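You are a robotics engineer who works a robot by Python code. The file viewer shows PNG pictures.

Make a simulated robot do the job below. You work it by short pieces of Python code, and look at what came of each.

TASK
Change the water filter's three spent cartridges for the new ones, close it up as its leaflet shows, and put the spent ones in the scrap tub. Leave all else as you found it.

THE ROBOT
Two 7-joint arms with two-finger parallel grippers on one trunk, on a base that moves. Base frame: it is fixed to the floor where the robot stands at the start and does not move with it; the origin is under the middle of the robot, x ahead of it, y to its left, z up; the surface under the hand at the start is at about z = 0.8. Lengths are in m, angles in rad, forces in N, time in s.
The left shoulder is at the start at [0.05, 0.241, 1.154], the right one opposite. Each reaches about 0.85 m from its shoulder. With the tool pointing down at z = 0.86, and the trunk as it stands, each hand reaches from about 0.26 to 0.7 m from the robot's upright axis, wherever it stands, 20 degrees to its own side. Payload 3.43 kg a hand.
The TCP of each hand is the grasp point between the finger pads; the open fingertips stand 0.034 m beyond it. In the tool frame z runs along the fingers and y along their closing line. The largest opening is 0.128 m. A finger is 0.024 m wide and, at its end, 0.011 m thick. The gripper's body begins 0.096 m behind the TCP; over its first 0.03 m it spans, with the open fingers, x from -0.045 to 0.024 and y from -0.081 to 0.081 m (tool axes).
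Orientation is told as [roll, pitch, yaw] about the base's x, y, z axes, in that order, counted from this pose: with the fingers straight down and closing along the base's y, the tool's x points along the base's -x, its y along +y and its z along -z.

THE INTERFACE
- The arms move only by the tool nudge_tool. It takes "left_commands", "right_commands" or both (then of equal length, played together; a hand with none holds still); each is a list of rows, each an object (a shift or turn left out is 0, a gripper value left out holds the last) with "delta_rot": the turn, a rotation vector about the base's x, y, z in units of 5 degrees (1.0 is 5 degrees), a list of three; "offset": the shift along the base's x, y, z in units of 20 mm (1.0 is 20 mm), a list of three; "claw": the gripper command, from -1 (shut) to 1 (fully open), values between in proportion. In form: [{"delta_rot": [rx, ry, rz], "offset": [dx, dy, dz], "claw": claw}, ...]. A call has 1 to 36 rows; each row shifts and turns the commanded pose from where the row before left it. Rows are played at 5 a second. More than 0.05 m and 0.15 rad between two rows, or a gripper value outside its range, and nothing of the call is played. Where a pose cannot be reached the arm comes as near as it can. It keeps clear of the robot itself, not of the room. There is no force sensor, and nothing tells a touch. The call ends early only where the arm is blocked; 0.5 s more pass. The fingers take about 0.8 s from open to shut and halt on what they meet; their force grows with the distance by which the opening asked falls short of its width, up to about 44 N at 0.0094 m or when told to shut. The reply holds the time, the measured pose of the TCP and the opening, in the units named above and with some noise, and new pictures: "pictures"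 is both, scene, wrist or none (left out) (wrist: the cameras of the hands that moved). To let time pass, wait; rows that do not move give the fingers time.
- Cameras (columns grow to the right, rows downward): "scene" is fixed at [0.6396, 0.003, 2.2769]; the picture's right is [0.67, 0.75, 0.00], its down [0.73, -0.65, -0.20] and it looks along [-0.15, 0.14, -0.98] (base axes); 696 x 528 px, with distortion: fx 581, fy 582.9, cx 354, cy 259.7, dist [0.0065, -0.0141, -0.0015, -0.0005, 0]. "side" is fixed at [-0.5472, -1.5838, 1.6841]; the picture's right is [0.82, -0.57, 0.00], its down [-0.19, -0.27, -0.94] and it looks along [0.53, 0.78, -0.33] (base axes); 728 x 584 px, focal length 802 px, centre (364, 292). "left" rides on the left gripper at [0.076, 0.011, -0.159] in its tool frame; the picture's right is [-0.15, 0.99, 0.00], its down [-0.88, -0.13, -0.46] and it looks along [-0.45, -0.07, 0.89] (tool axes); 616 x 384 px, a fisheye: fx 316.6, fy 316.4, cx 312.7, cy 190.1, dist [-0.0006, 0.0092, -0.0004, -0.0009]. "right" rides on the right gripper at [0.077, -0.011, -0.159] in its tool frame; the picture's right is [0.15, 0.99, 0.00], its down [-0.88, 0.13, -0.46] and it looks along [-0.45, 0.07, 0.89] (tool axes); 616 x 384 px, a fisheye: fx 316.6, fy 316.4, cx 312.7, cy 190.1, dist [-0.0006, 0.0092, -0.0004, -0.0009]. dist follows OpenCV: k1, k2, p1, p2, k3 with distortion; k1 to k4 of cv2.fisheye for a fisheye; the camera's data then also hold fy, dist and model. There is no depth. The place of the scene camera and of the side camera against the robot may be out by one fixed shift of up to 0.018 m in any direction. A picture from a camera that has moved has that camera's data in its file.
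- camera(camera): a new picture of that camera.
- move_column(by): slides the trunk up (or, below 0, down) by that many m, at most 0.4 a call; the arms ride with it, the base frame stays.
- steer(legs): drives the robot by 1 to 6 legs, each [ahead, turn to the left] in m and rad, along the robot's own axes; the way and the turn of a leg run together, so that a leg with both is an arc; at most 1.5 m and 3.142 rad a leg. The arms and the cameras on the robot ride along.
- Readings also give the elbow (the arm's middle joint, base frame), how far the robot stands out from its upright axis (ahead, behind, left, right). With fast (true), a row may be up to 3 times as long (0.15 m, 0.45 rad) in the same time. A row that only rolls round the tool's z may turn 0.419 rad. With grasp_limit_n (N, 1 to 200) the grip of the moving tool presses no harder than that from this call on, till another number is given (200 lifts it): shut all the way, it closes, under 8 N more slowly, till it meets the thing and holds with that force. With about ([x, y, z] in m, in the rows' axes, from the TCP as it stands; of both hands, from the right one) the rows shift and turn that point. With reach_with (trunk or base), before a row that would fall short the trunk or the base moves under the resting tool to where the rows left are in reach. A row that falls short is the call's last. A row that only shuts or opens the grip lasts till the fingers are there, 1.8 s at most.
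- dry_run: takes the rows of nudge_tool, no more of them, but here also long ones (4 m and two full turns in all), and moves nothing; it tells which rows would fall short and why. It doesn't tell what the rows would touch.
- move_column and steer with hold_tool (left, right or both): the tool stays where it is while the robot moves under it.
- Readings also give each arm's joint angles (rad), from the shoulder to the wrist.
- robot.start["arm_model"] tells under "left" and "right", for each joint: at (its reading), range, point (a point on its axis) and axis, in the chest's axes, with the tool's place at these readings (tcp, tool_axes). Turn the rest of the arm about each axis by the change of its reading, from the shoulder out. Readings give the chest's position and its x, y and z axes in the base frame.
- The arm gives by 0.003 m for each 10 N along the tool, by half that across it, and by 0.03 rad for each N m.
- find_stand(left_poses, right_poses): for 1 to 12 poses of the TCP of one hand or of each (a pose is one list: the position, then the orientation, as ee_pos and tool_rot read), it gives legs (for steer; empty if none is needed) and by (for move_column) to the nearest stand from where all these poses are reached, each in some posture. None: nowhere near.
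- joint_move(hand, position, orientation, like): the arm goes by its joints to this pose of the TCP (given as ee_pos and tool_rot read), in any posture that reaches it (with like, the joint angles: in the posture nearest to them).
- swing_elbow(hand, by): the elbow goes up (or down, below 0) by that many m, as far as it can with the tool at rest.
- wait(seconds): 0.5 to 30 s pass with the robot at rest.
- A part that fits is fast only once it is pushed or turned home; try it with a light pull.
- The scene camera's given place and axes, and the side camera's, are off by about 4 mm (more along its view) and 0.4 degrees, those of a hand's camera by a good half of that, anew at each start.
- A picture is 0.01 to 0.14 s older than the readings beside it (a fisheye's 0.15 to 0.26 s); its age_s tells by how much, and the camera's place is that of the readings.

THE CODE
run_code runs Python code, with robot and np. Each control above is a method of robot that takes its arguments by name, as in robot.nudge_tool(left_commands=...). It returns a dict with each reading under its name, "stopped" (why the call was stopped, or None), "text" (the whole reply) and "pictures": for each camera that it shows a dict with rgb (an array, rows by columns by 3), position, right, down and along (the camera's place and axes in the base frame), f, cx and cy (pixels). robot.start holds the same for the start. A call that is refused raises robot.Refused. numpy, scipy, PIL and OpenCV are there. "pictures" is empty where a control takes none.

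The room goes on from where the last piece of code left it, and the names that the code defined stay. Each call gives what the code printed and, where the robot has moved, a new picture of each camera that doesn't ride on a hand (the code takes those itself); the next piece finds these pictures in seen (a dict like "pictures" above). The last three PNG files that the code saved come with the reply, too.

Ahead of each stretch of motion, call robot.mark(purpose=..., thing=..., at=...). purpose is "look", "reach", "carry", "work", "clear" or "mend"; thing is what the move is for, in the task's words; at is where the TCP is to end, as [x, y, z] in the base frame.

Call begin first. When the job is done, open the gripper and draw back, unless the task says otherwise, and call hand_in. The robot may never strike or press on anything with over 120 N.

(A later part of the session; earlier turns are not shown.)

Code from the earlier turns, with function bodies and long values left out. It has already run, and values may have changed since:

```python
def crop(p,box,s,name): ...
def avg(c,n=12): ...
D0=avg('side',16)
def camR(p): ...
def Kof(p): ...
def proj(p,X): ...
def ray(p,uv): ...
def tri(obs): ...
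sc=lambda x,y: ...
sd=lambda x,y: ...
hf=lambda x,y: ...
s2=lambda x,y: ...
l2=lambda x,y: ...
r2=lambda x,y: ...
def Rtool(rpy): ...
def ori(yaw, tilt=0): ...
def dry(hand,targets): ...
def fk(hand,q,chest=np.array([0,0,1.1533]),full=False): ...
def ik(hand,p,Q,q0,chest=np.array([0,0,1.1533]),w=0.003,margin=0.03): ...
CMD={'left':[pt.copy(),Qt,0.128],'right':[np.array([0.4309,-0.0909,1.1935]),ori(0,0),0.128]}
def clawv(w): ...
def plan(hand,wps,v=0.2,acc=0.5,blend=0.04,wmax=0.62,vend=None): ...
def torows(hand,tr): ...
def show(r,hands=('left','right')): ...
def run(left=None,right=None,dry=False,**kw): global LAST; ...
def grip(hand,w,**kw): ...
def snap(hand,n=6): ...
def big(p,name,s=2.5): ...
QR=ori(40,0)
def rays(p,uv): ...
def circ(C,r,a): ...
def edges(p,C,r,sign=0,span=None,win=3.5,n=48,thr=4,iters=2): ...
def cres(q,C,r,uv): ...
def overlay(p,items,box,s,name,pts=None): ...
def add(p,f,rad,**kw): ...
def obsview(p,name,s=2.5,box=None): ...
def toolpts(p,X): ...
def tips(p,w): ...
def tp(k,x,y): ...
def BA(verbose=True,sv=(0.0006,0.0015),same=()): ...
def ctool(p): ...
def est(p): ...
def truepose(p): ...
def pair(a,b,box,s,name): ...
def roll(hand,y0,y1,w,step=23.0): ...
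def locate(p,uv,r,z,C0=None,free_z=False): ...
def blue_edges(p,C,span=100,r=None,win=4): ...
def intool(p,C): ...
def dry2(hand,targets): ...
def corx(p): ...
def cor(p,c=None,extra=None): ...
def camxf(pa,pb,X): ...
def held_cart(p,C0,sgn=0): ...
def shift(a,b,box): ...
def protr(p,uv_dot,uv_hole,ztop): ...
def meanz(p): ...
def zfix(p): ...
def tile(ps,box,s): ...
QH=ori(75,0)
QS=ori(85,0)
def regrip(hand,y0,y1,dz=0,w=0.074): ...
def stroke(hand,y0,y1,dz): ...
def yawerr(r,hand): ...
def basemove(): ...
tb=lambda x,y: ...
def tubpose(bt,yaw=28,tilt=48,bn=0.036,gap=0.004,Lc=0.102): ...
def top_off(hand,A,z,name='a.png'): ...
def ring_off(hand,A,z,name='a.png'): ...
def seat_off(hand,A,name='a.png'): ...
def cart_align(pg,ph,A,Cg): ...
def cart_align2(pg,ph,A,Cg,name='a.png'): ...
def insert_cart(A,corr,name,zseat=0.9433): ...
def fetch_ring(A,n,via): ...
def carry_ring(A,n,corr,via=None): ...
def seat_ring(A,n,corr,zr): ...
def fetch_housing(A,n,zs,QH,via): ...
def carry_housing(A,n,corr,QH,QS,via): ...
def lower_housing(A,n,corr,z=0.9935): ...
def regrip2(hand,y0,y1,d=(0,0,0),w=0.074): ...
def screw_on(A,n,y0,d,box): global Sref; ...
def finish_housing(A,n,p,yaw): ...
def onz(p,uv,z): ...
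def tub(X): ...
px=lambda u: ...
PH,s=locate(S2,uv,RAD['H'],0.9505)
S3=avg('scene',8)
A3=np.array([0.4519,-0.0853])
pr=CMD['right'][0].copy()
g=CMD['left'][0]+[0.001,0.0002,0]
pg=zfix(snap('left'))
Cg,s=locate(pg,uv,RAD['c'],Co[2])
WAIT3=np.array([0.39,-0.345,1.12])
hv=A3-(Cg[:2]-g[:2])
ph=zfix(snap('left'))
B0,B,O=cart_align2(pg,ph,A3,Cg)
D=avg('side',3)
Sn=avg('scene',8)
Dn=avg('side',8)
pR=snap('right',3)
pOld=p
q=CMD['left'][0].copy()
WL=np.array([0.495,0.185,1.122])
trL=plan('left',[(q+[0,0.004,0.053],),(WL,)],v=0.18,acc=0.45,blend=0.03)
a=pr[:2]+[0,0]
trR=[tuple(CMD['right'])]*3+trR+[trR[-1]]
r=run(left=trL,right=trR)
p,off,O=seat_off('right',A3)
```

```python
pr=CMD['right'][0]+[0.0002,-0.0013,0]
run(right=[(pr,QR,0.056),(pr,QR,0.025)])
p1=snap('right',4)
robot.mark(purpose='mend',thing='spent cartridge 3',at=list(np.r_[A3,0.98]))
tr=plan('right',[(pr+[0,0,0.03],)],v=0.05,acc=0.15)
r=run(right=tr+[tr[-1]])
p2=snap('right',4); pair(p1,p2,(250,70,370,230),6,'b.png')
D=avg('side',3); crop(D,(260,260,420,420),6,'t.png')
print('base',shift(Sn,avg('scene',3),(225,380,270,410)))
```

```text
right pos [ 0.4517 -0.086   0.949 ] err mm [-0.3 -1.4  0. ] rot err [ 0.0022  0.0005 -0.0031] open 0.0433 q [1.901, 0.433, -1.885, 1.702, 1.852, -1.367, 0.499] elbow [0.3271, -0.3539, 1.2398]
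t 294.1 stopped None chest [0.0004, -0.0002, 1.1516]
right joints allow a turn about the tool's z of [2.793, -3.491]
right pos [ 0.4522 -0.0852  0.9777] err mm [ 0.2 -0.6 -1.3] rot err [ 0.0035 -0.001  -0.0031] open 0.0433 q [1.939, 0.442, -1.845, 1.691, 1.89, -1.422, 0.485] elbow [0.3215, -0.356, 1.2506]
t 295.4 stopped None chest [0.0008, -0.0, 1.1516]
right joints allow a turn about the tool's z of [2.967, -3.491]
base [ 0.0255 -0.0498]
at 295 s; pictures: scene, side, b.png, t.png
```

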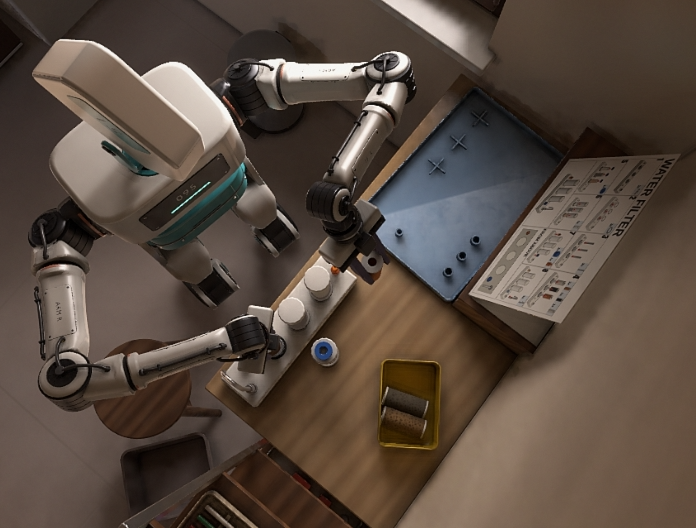

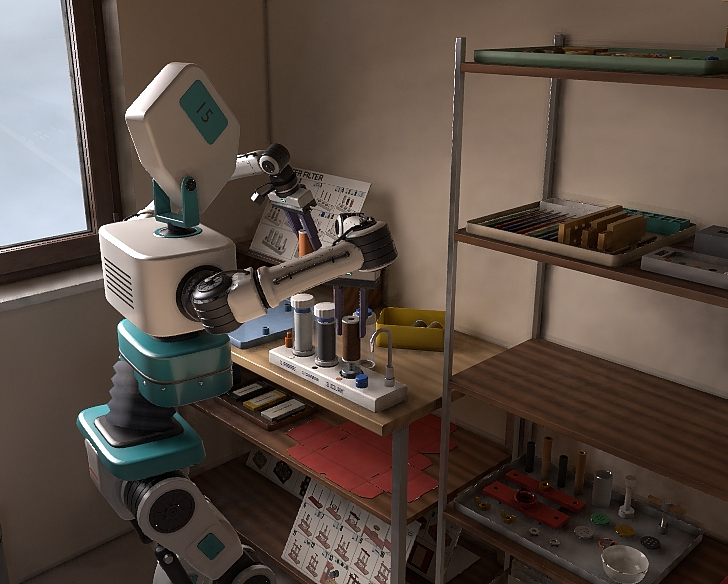

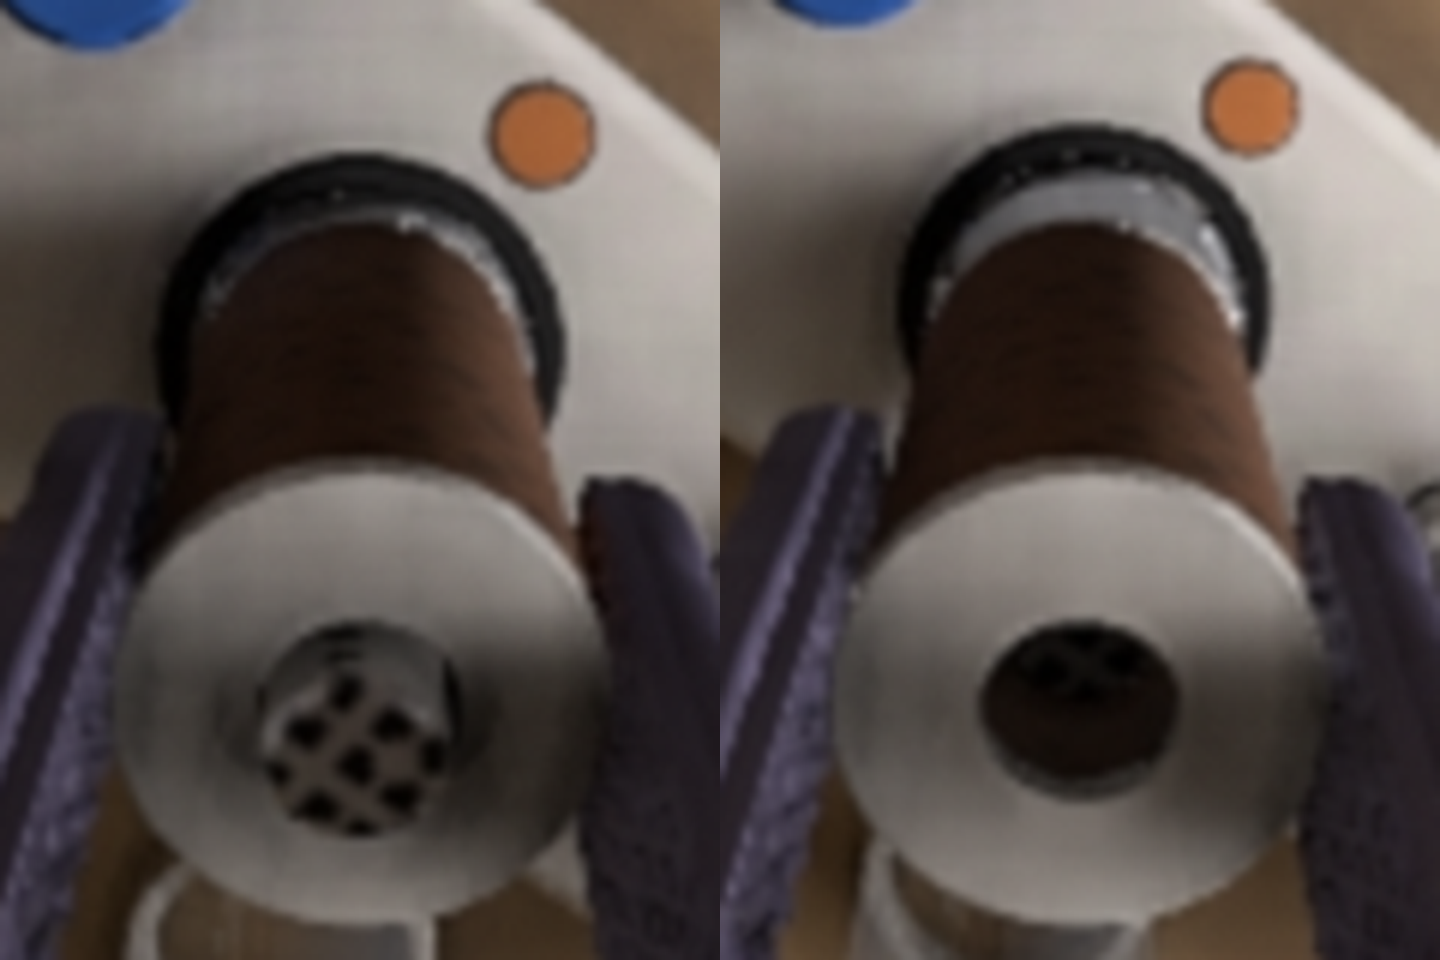

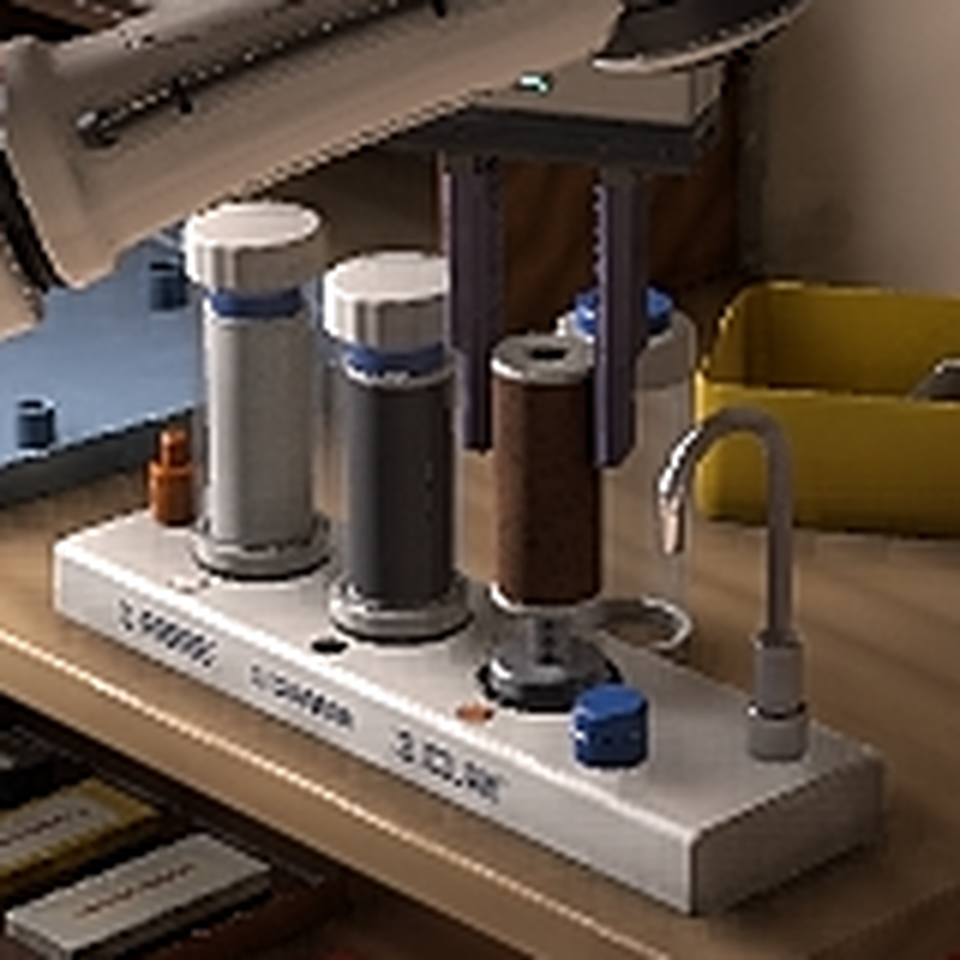

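```python
robot.mark(purpose='carry',thing='spent cartridge 3',at=list(WAIT3))
trR=plan('right',[(np.r_[pr[:2],1.080],QR),(np.r_[pr[:2]+[-0.004,-0.012],1.132],ori(38,0)),(WAIT3,ori(25,0))],v=0.14,acc=0.25,blend=[0.008,0.035])
r=run(right=trR)
assert r['right_opening']>0.04
hv2=hv+[0.0012,0.0]
trL=plan('left',[(np.r_[hv2,1.122],),(np.r_[hv2,1.069],)],v=0.17,acc=0.35,blend=[0.03],vend=(0.012,0.003))
robot.mark(purpose='carry',thing='new orange cartridge',at=list(np.r_[hv2,1.069]))
r=run(left=trL+[trL[-1]])
ph=zfix(snap('left'))
B0,B,O=cart_align2(pg,ph,A3,Cg)
print('seat-bottom mm',(O-B)[:2]*1000,(O-B0)[:2]*1000)
D=avg('side',3); crop(D,(260,220,440,400),5,'t.png')
```

```text
right pos [ 0.3893 -0.3472  1.1218] err mm [-0.7 -2.2  1.8] rot err [0.0027 0.0013 0.0027] open 0.0433 q [2.278, 1.136, -1.777, 1.803, 1.97, -1.925, 0.269] elbow [0.1633, -0.5118, 1.2447]
t 299.3 stopped None chest [0.0, -0.0001, 1.1519]
right joints allow a turn about the tool's z of [2.793, -3.316]
left pos [ 0.4522 -0.086   1.0682] err mm [ 0.2  0.1 -0.8] rot err [0.0016 0.0016 0.0043] open 0.0421 q [1.958, -0.082, -1.553, 1.48, 1.527, -1.663, 1.721] elbow [0.3321, 0.1923, 1.2688]
t 302.6 stopped None chest [0.0001, -0.0001, 1.1516]
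left joints allow a turn about the tool's z of [4.712, -1.222]
top [ 0.4533 -0.0855  1.0829] bottom pred [ 0.4533 -0.0853  0.9779] seen [ 0.4516 -0.0855  0.9779] 0.12 tcp [ 0.4512 -0.0858  1.0683]
seat [ 0.4542 -0.0852  0.8407] 0.24
seat-bottom mm [2.5423 0.3096] [0.8587 0.0534]
at 303 s; pictures: scene, side, a.png, t.png
```

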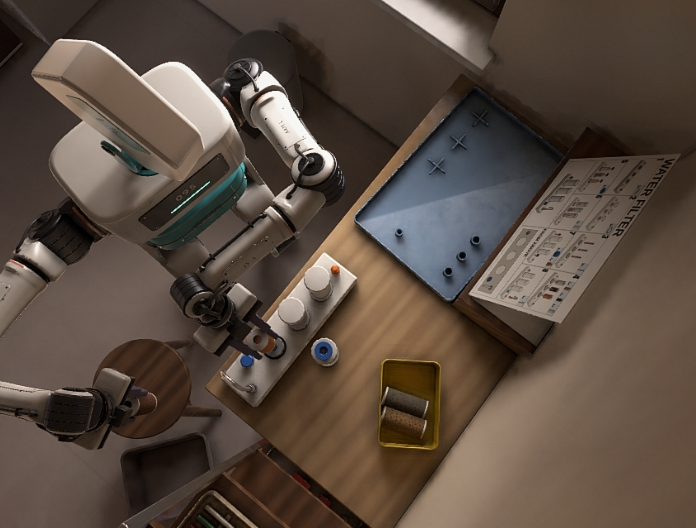

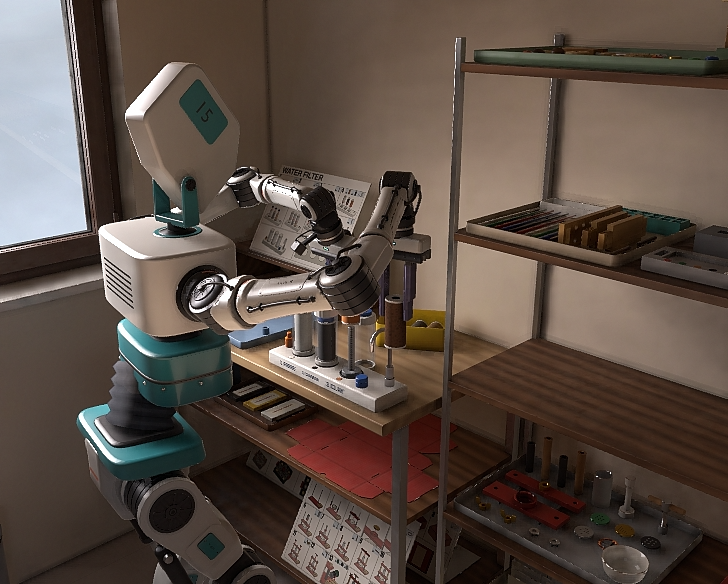

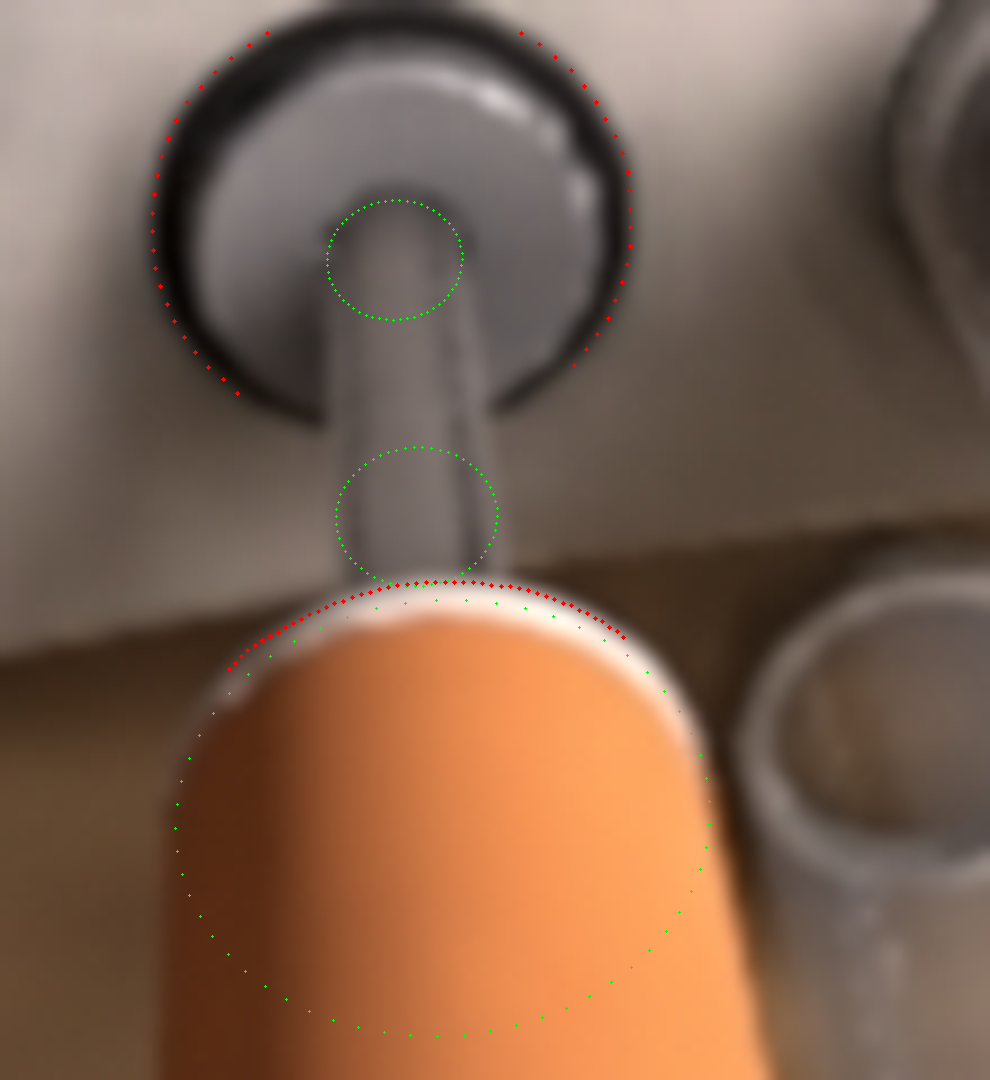

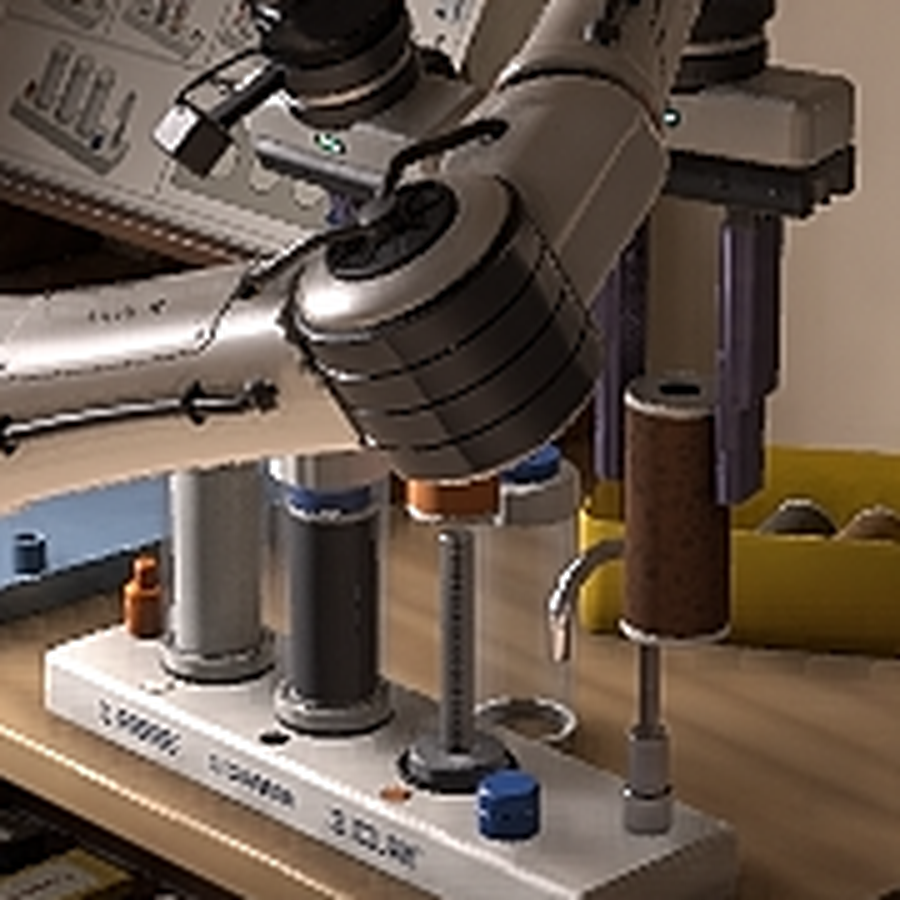

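```python
ok=insert_cart(A3,np.array([0.0015,0.0004]),'new orange cartridge'); print(ok)
pi_=zfix(snap('left')); crop(pi_,(200,0,440,260),4,'a.png')
print('top now',camxf(pg,pi_,Cg))
D=avg('side',3); crop(D,(260,260,420,420),6,'t.png')
print('base',shift(Sn,avg('scene',3),(225,380,270,410)))
```

```text
left pos [ 0.4521 -0.0863  1.0471] err mm [-1.4 -0.6 -0.9] rot err [0.0016 0.0016 0.0023] open 0.0421 q [1.922, -0.082, -1.58, 1.503, 1.496, -1.639, 1.744] elbow [0.3371, 0.1977, 1.2592]
t 304.1 stopped None chest [0.0001, -0.0001, 1.1516]
left joints allow a turn about the tool's z of [4.712, -1.222]
left pos [ 0.4525 -0.0874  0.9422] err mm [-1.  -1.7  2.4] rot err [ 0.003  -0.0012  0.0007] open 0.0421 q [1.768, -0.099, -1.749, 1.564, 1.347, -1.496, 1.861] elbow [0.35, 0.1904, 1.2107]
t 306.0 stopped None chest [-0.0005, 0.0001, 1.1522]
left joints allow a turn about the tool's z of [4.887, -1.396]
True
top now [ 0.4537 -0.0868  0.9575]
base [-0.025   0.0113]
at 306 s; pictures: scene, side, a.png, t.png
```

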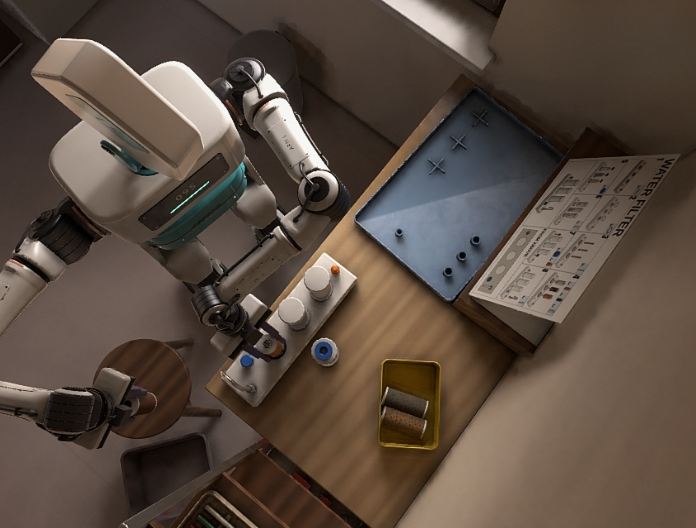

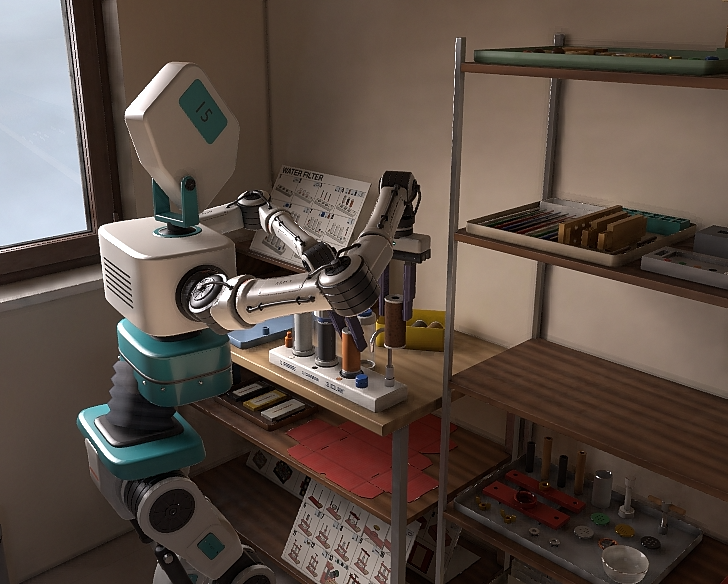

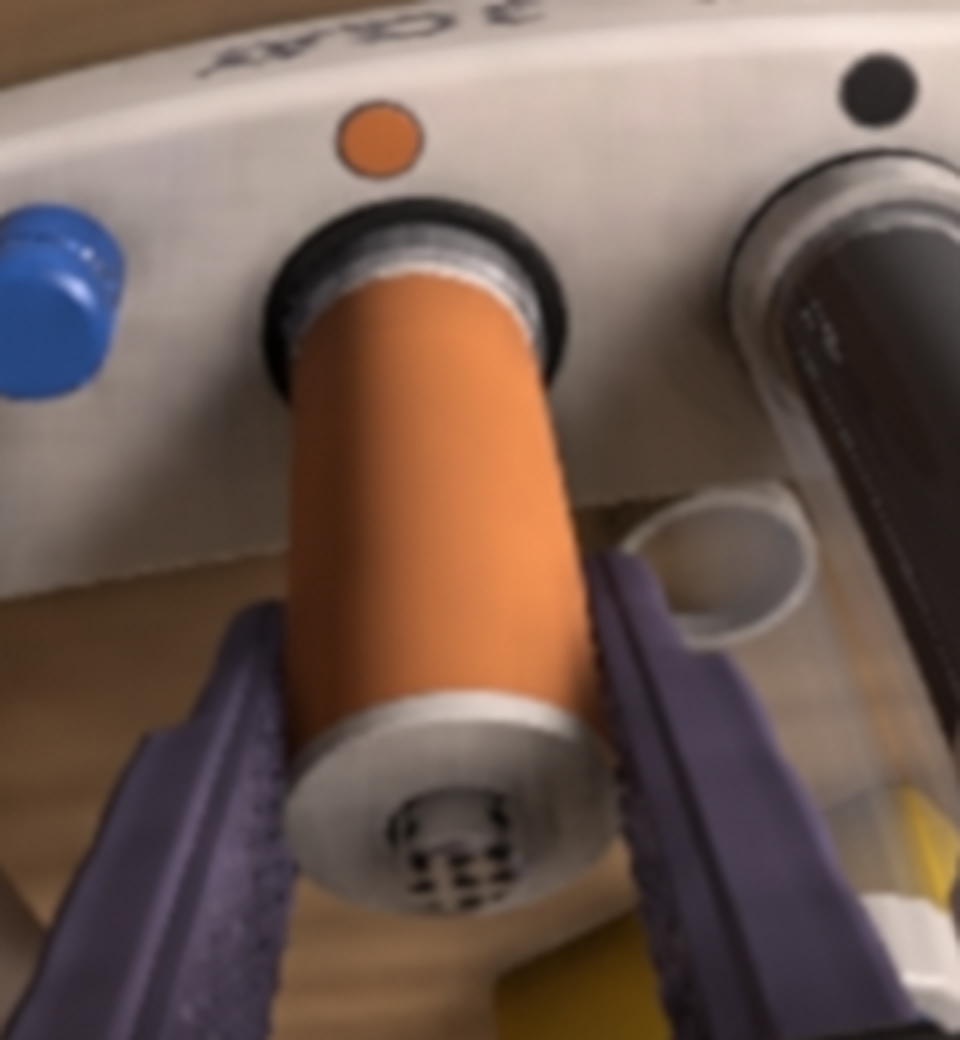

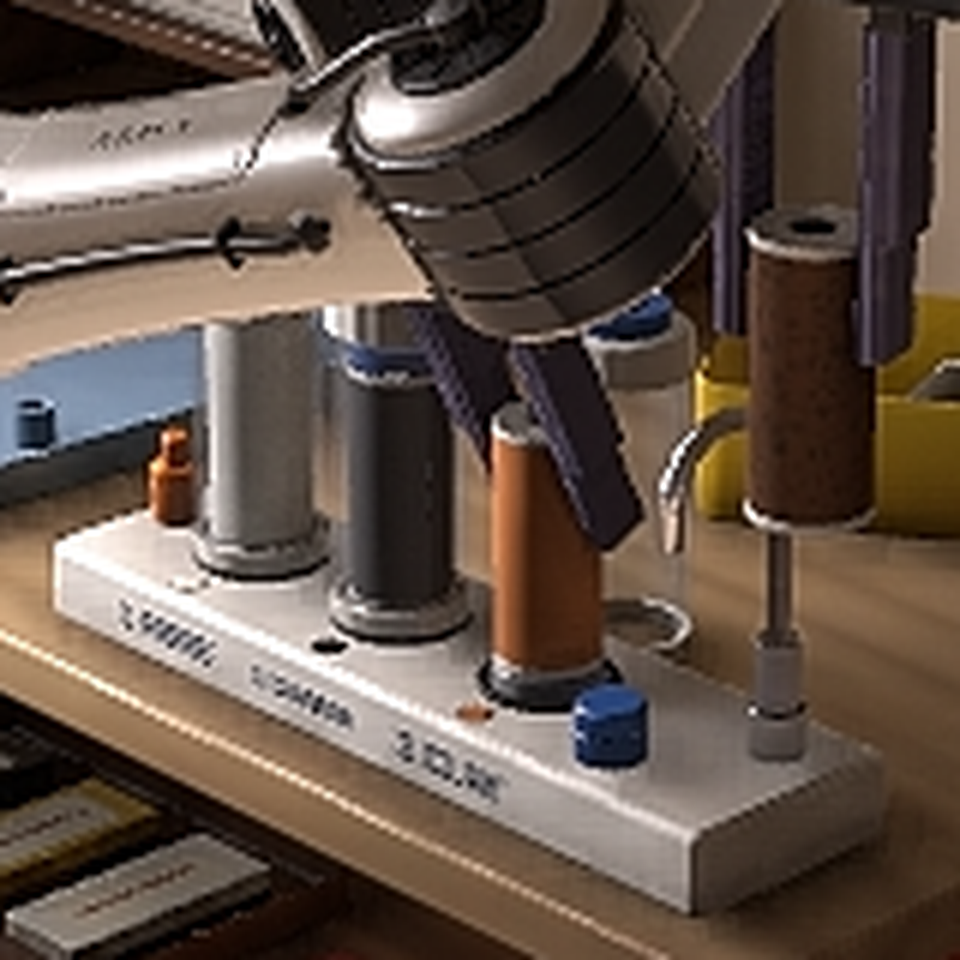

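```python
A3=np.array([0.4535,-0.0857])
p,off=fetch_ring(A3,3,[0.512,-0.058])
```

```text
left pos [ 0.4531 -0.0862  0.9413] err mm [-0.4 -0.5 -1.7] rot err [ 0.003  -0.0012  0.0007] open 0.06 q [1.768, -0.098, -1.751, 1.566, 1.346, -1.494, 1.861] elbow [0.3537, 0.1905, 1.2092]
t 307.1 stopped None chest [0.0, -0.0001, 1.152]
left joints allow a turn about the tool's z of [4.887, -1.396]
left pos [ 0.5493 -0.0032  0.9867] err mm [-0.2 -0.2 -0.8] rot err [ 0.0015  0.0033 -0.0025] open 0.0561 q [1.712, 0.016, -1.567, 0.951, 1.684, -1.66, 1.112] elbow [0.3563, 0.2257, 1.1941]
t 309.8 stopped None chest [-0.0, 0.0007, 1.1521]
left joints allow a turn about the tool's z of [4.014, -1.92]
ring [ 0.5485 -0.0025  0.9597] 0.35 tcp [ 0.5485 -0.0034  0.9875] world off [-0.0208  0.9347] tool [-0.1101  0.8682 27.7786]
at 310 s; pictures: scene, side, b.png
```

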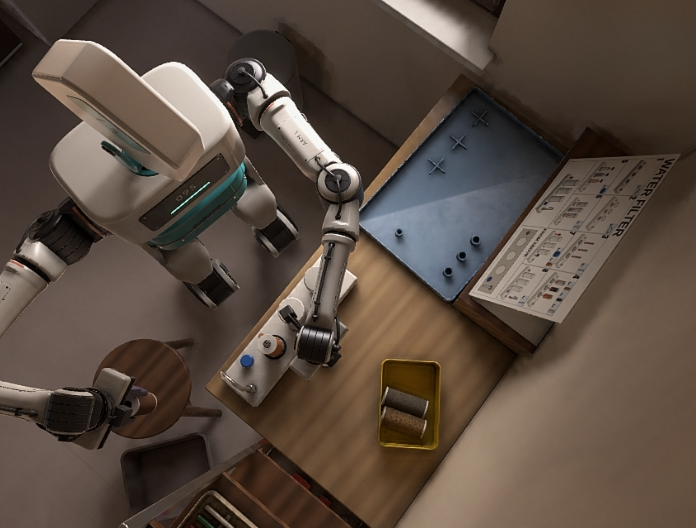

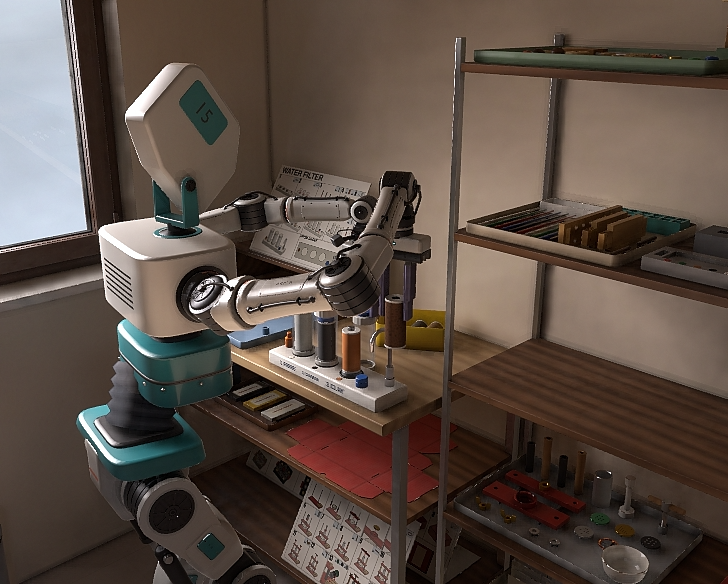

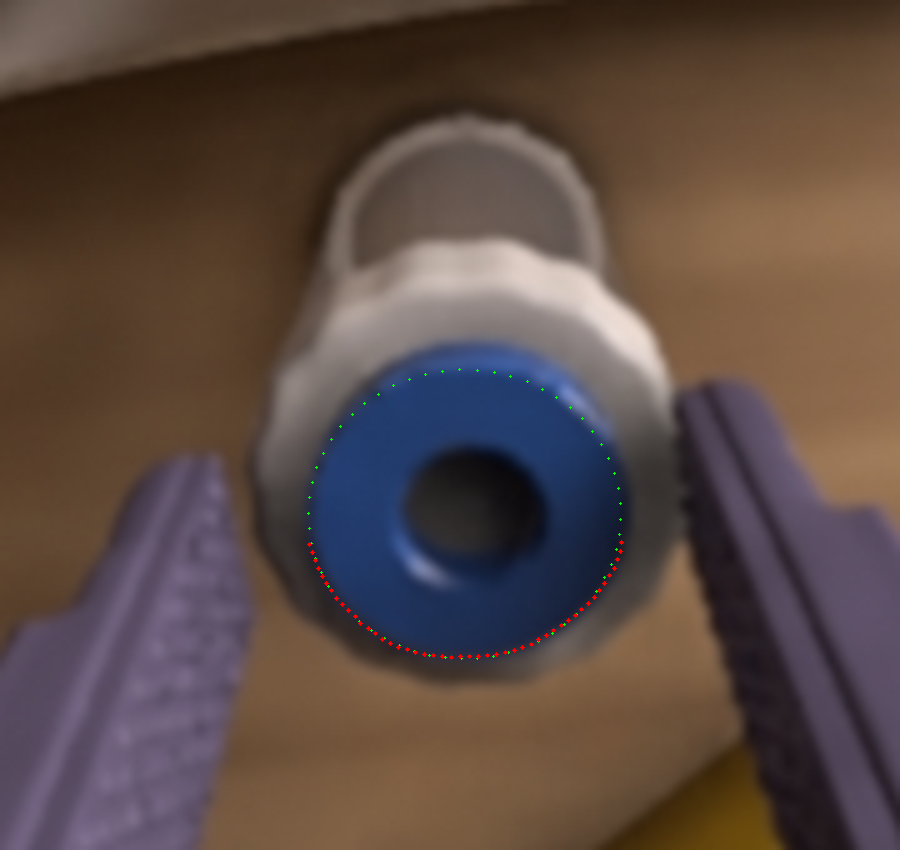

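```python
pgk,phk,C,O=carry_ring(A3,3,np.array([0.0,0.001]),via=[0.515,-0.058])
```

```text
left pos [ 0.5492 -0.0026  0.9859] err mm [-0.3 -0.6 -1.6] rot err [ 0.0015  0.0033 -0.0025] open 0.0386 q [1.712, 0.021, -1.567, 0.956, 1.682, -1.66, 1.112] elbow [0.356, 0.2275, 1.1957]
t 310.5 stopped None chest [-0.0, 0.0007, 1.1521]
left joints allow a turn about the tool's z of [4.014, -1.92]
left pos [ 0.4519 -0.0859  1.0086] err mm [-1.6 -0.2 -1.4] rot err [ 0.0015  0.0033 -0.0025] open 0.0386 q [1.761, -0.084, -1.517, 1.192, 1.735, -1.677, 1.461] elbow [0.3519, 0.1934, 1.2098]
t 313.0 stopped None chest [-0.0, 0.0007, 1.1519]
left joints allow a turn about the tool's z of [4.363, -1.571]
ring [ 0.4509 -0.0865  0.9823] 0.22
seat [ 0.4527 -0.0866  0.8407] 0.15 offset mm [ 1.8025 -0.103 ]
at 313 s; pictures: scene, side, a.png
```

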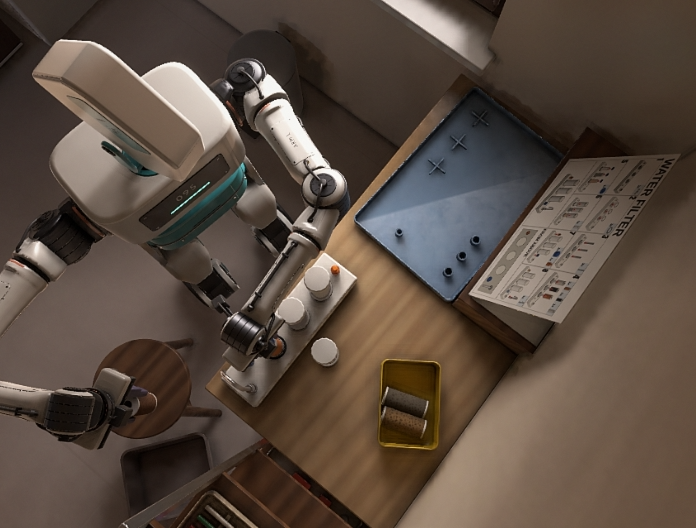

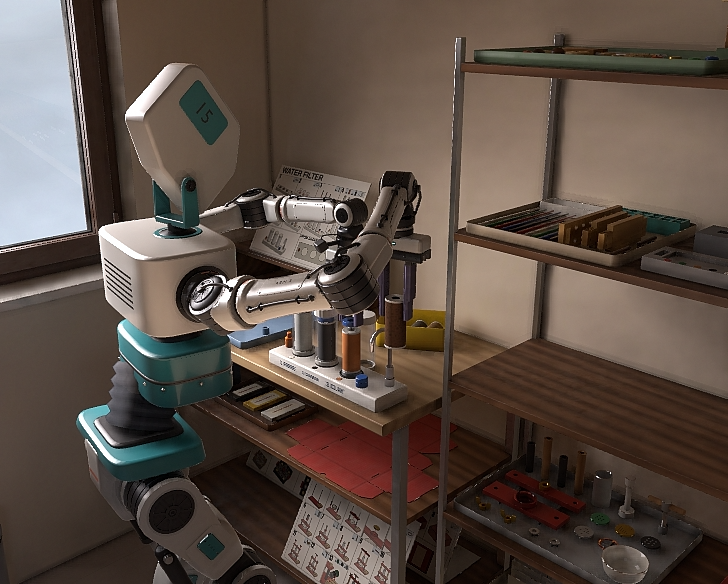

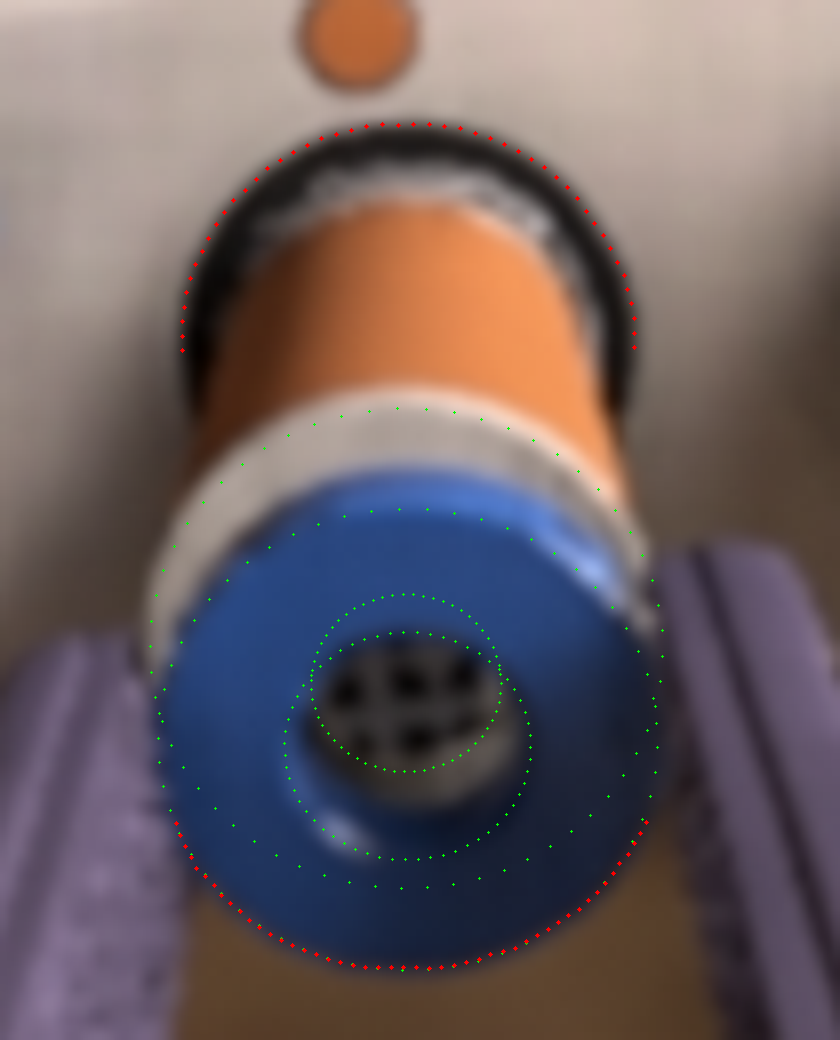

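```python
ok,zs=seat_ring(A3,3,np.array([0.0014,-0.0001]),C[2]); print(ok,zs)
D=avg('side',3); crop(D,(260,260,420,420),6,'t.png')
```

```text
left pos [ 0.4534 -0.0853  0.9934] err mm [-1.5  0.5  2.7] rot err [ 0.0018  0.0013 -0.0025] open 0.0386 q [1.733, -0.084, -1.531, 1.197, 1.714, -1.656, 1.463] elbow [0.3558, 0.1965, 1.2006]
t 314.5 stopped None chest [-0.0005, 0.0009, 1.152]
left joints allow a turn about the tool's z of [4.363, -1.571]
drop 0.015199999999999991 expected 0.016258315181383654
True 0.9937416848186164
at 315 s; pictures: scene, side, b.png, t.png
```

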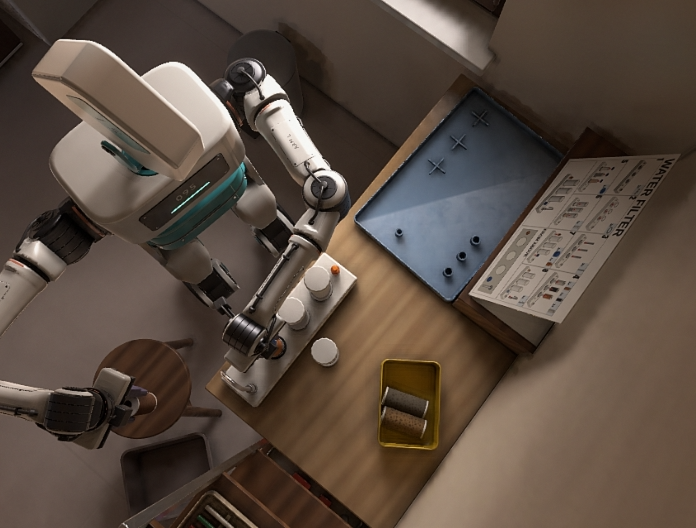

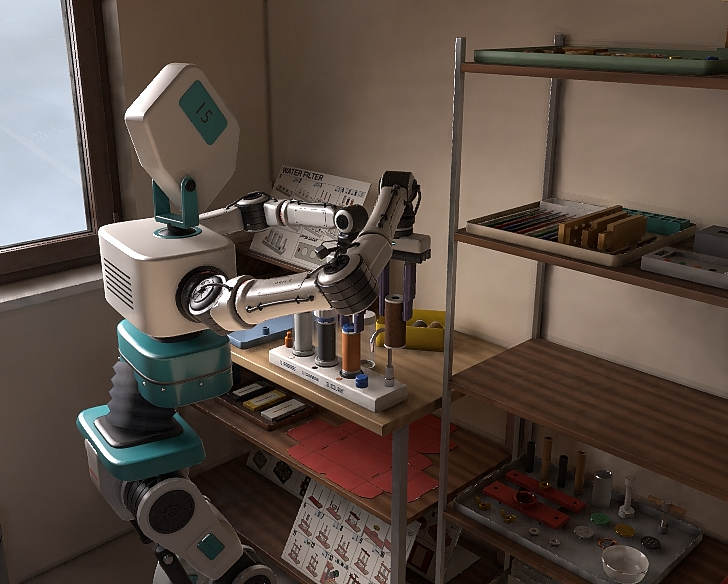

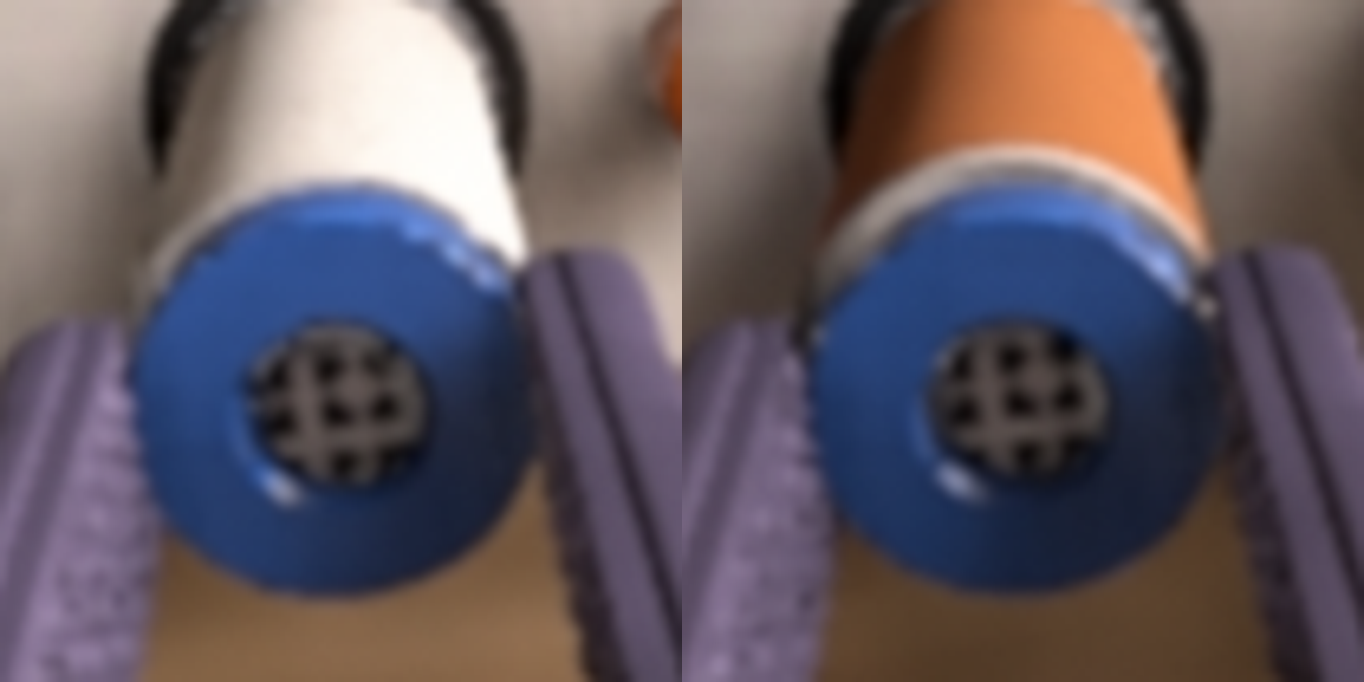

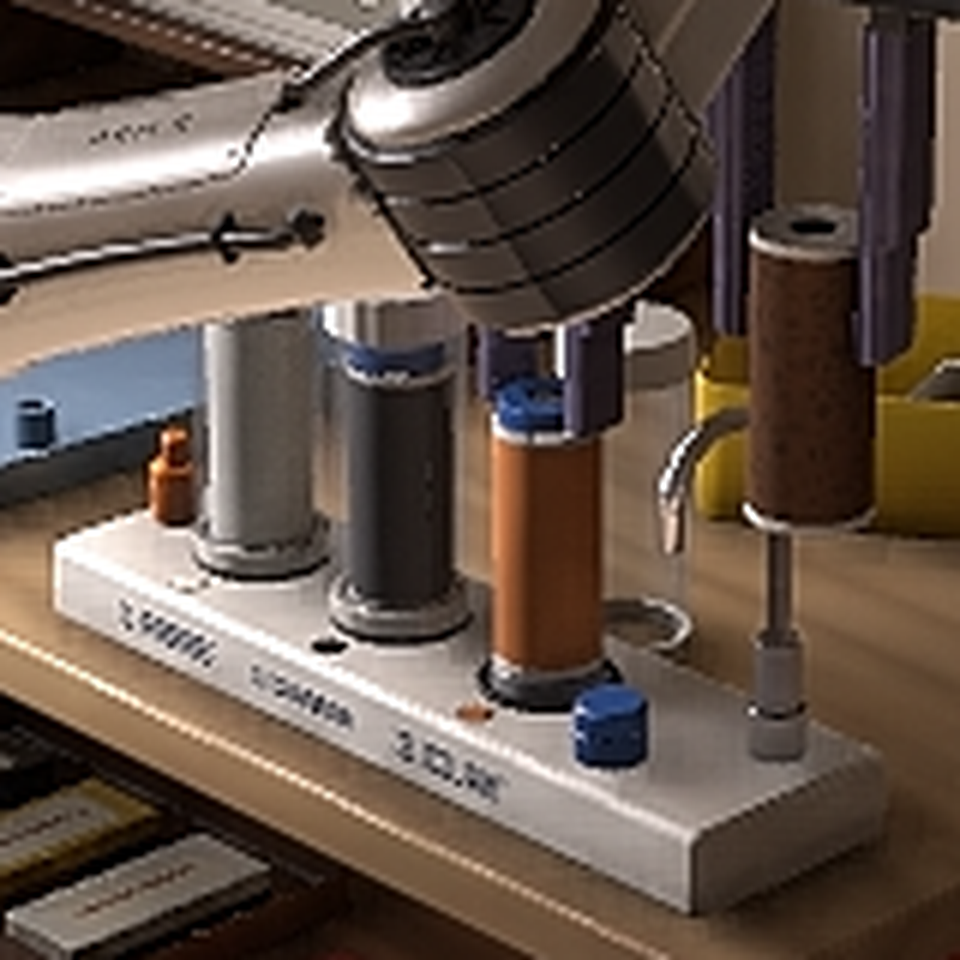

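```python
print(dry2('left',[(np.r_[A3,1.05],ori(16,0)),(np.r_[PH[:2],1.03],QH),(np.r_[PH[:2],0.947],QH),(np.r_[PH[:2],1.06],QH),([0.51,-0.045,1.155],QS),(np.r_[A3,1.157],QS),(np.r_[A3,0.995],QS),(np.r_[A3,0.995],ori(-40,0)),(np.r_[A3,0.993],ori(-170,0))]))
p,off=fetch_housing(A3,3,zs,QH,[0.515,-0.055])
D=avg('side',3); crop(D,(260,260,420,420),6,'t.png')
```

```text
every row is in reach
left pos [ 0.4552 -0.0868  0.993 ] err mm [ 0.3 -1.  -1.2] rot err [ 0.0015  0.0033 -0.0025] open 0.0576 q [1.733, -0.089, -1.529, 1.189, 1.712, -1.658, 1.459] elbow [0.3549, 0.1929, 1.2013]
t 315.6 stopped None chest [-0.0, 0.0007, 1.1519]
left joints allow a turn about the tool's z of [4.363, -1.571]
left pos [ 0.5466 -0.0008  0.9453] err mm [-1.9  1.  -1.7] rot err [ 0.0061  0.0035 -0.004 ] open 0.0758 q [1.658, 0.035, -1.63, 0.997, 1.674, -1.578, 2.265] elbow [0.362, 0.231, 1.1788]
t 318.9 stopped None chest [-0.0002, -0.0003, 1.1527]
left joints allow a turn about the tool's z of [5.236, -0.698]
top [ 0.5466 -0.0001  0.9505] 0.6 tcp [ 0.5458 -0.0005  0.9455] world off [0.7639 0.4142] tool [-0.6399 -0.6043 -5.0315]
at 319 s; pictures: scene, side, a.png, t.png
```

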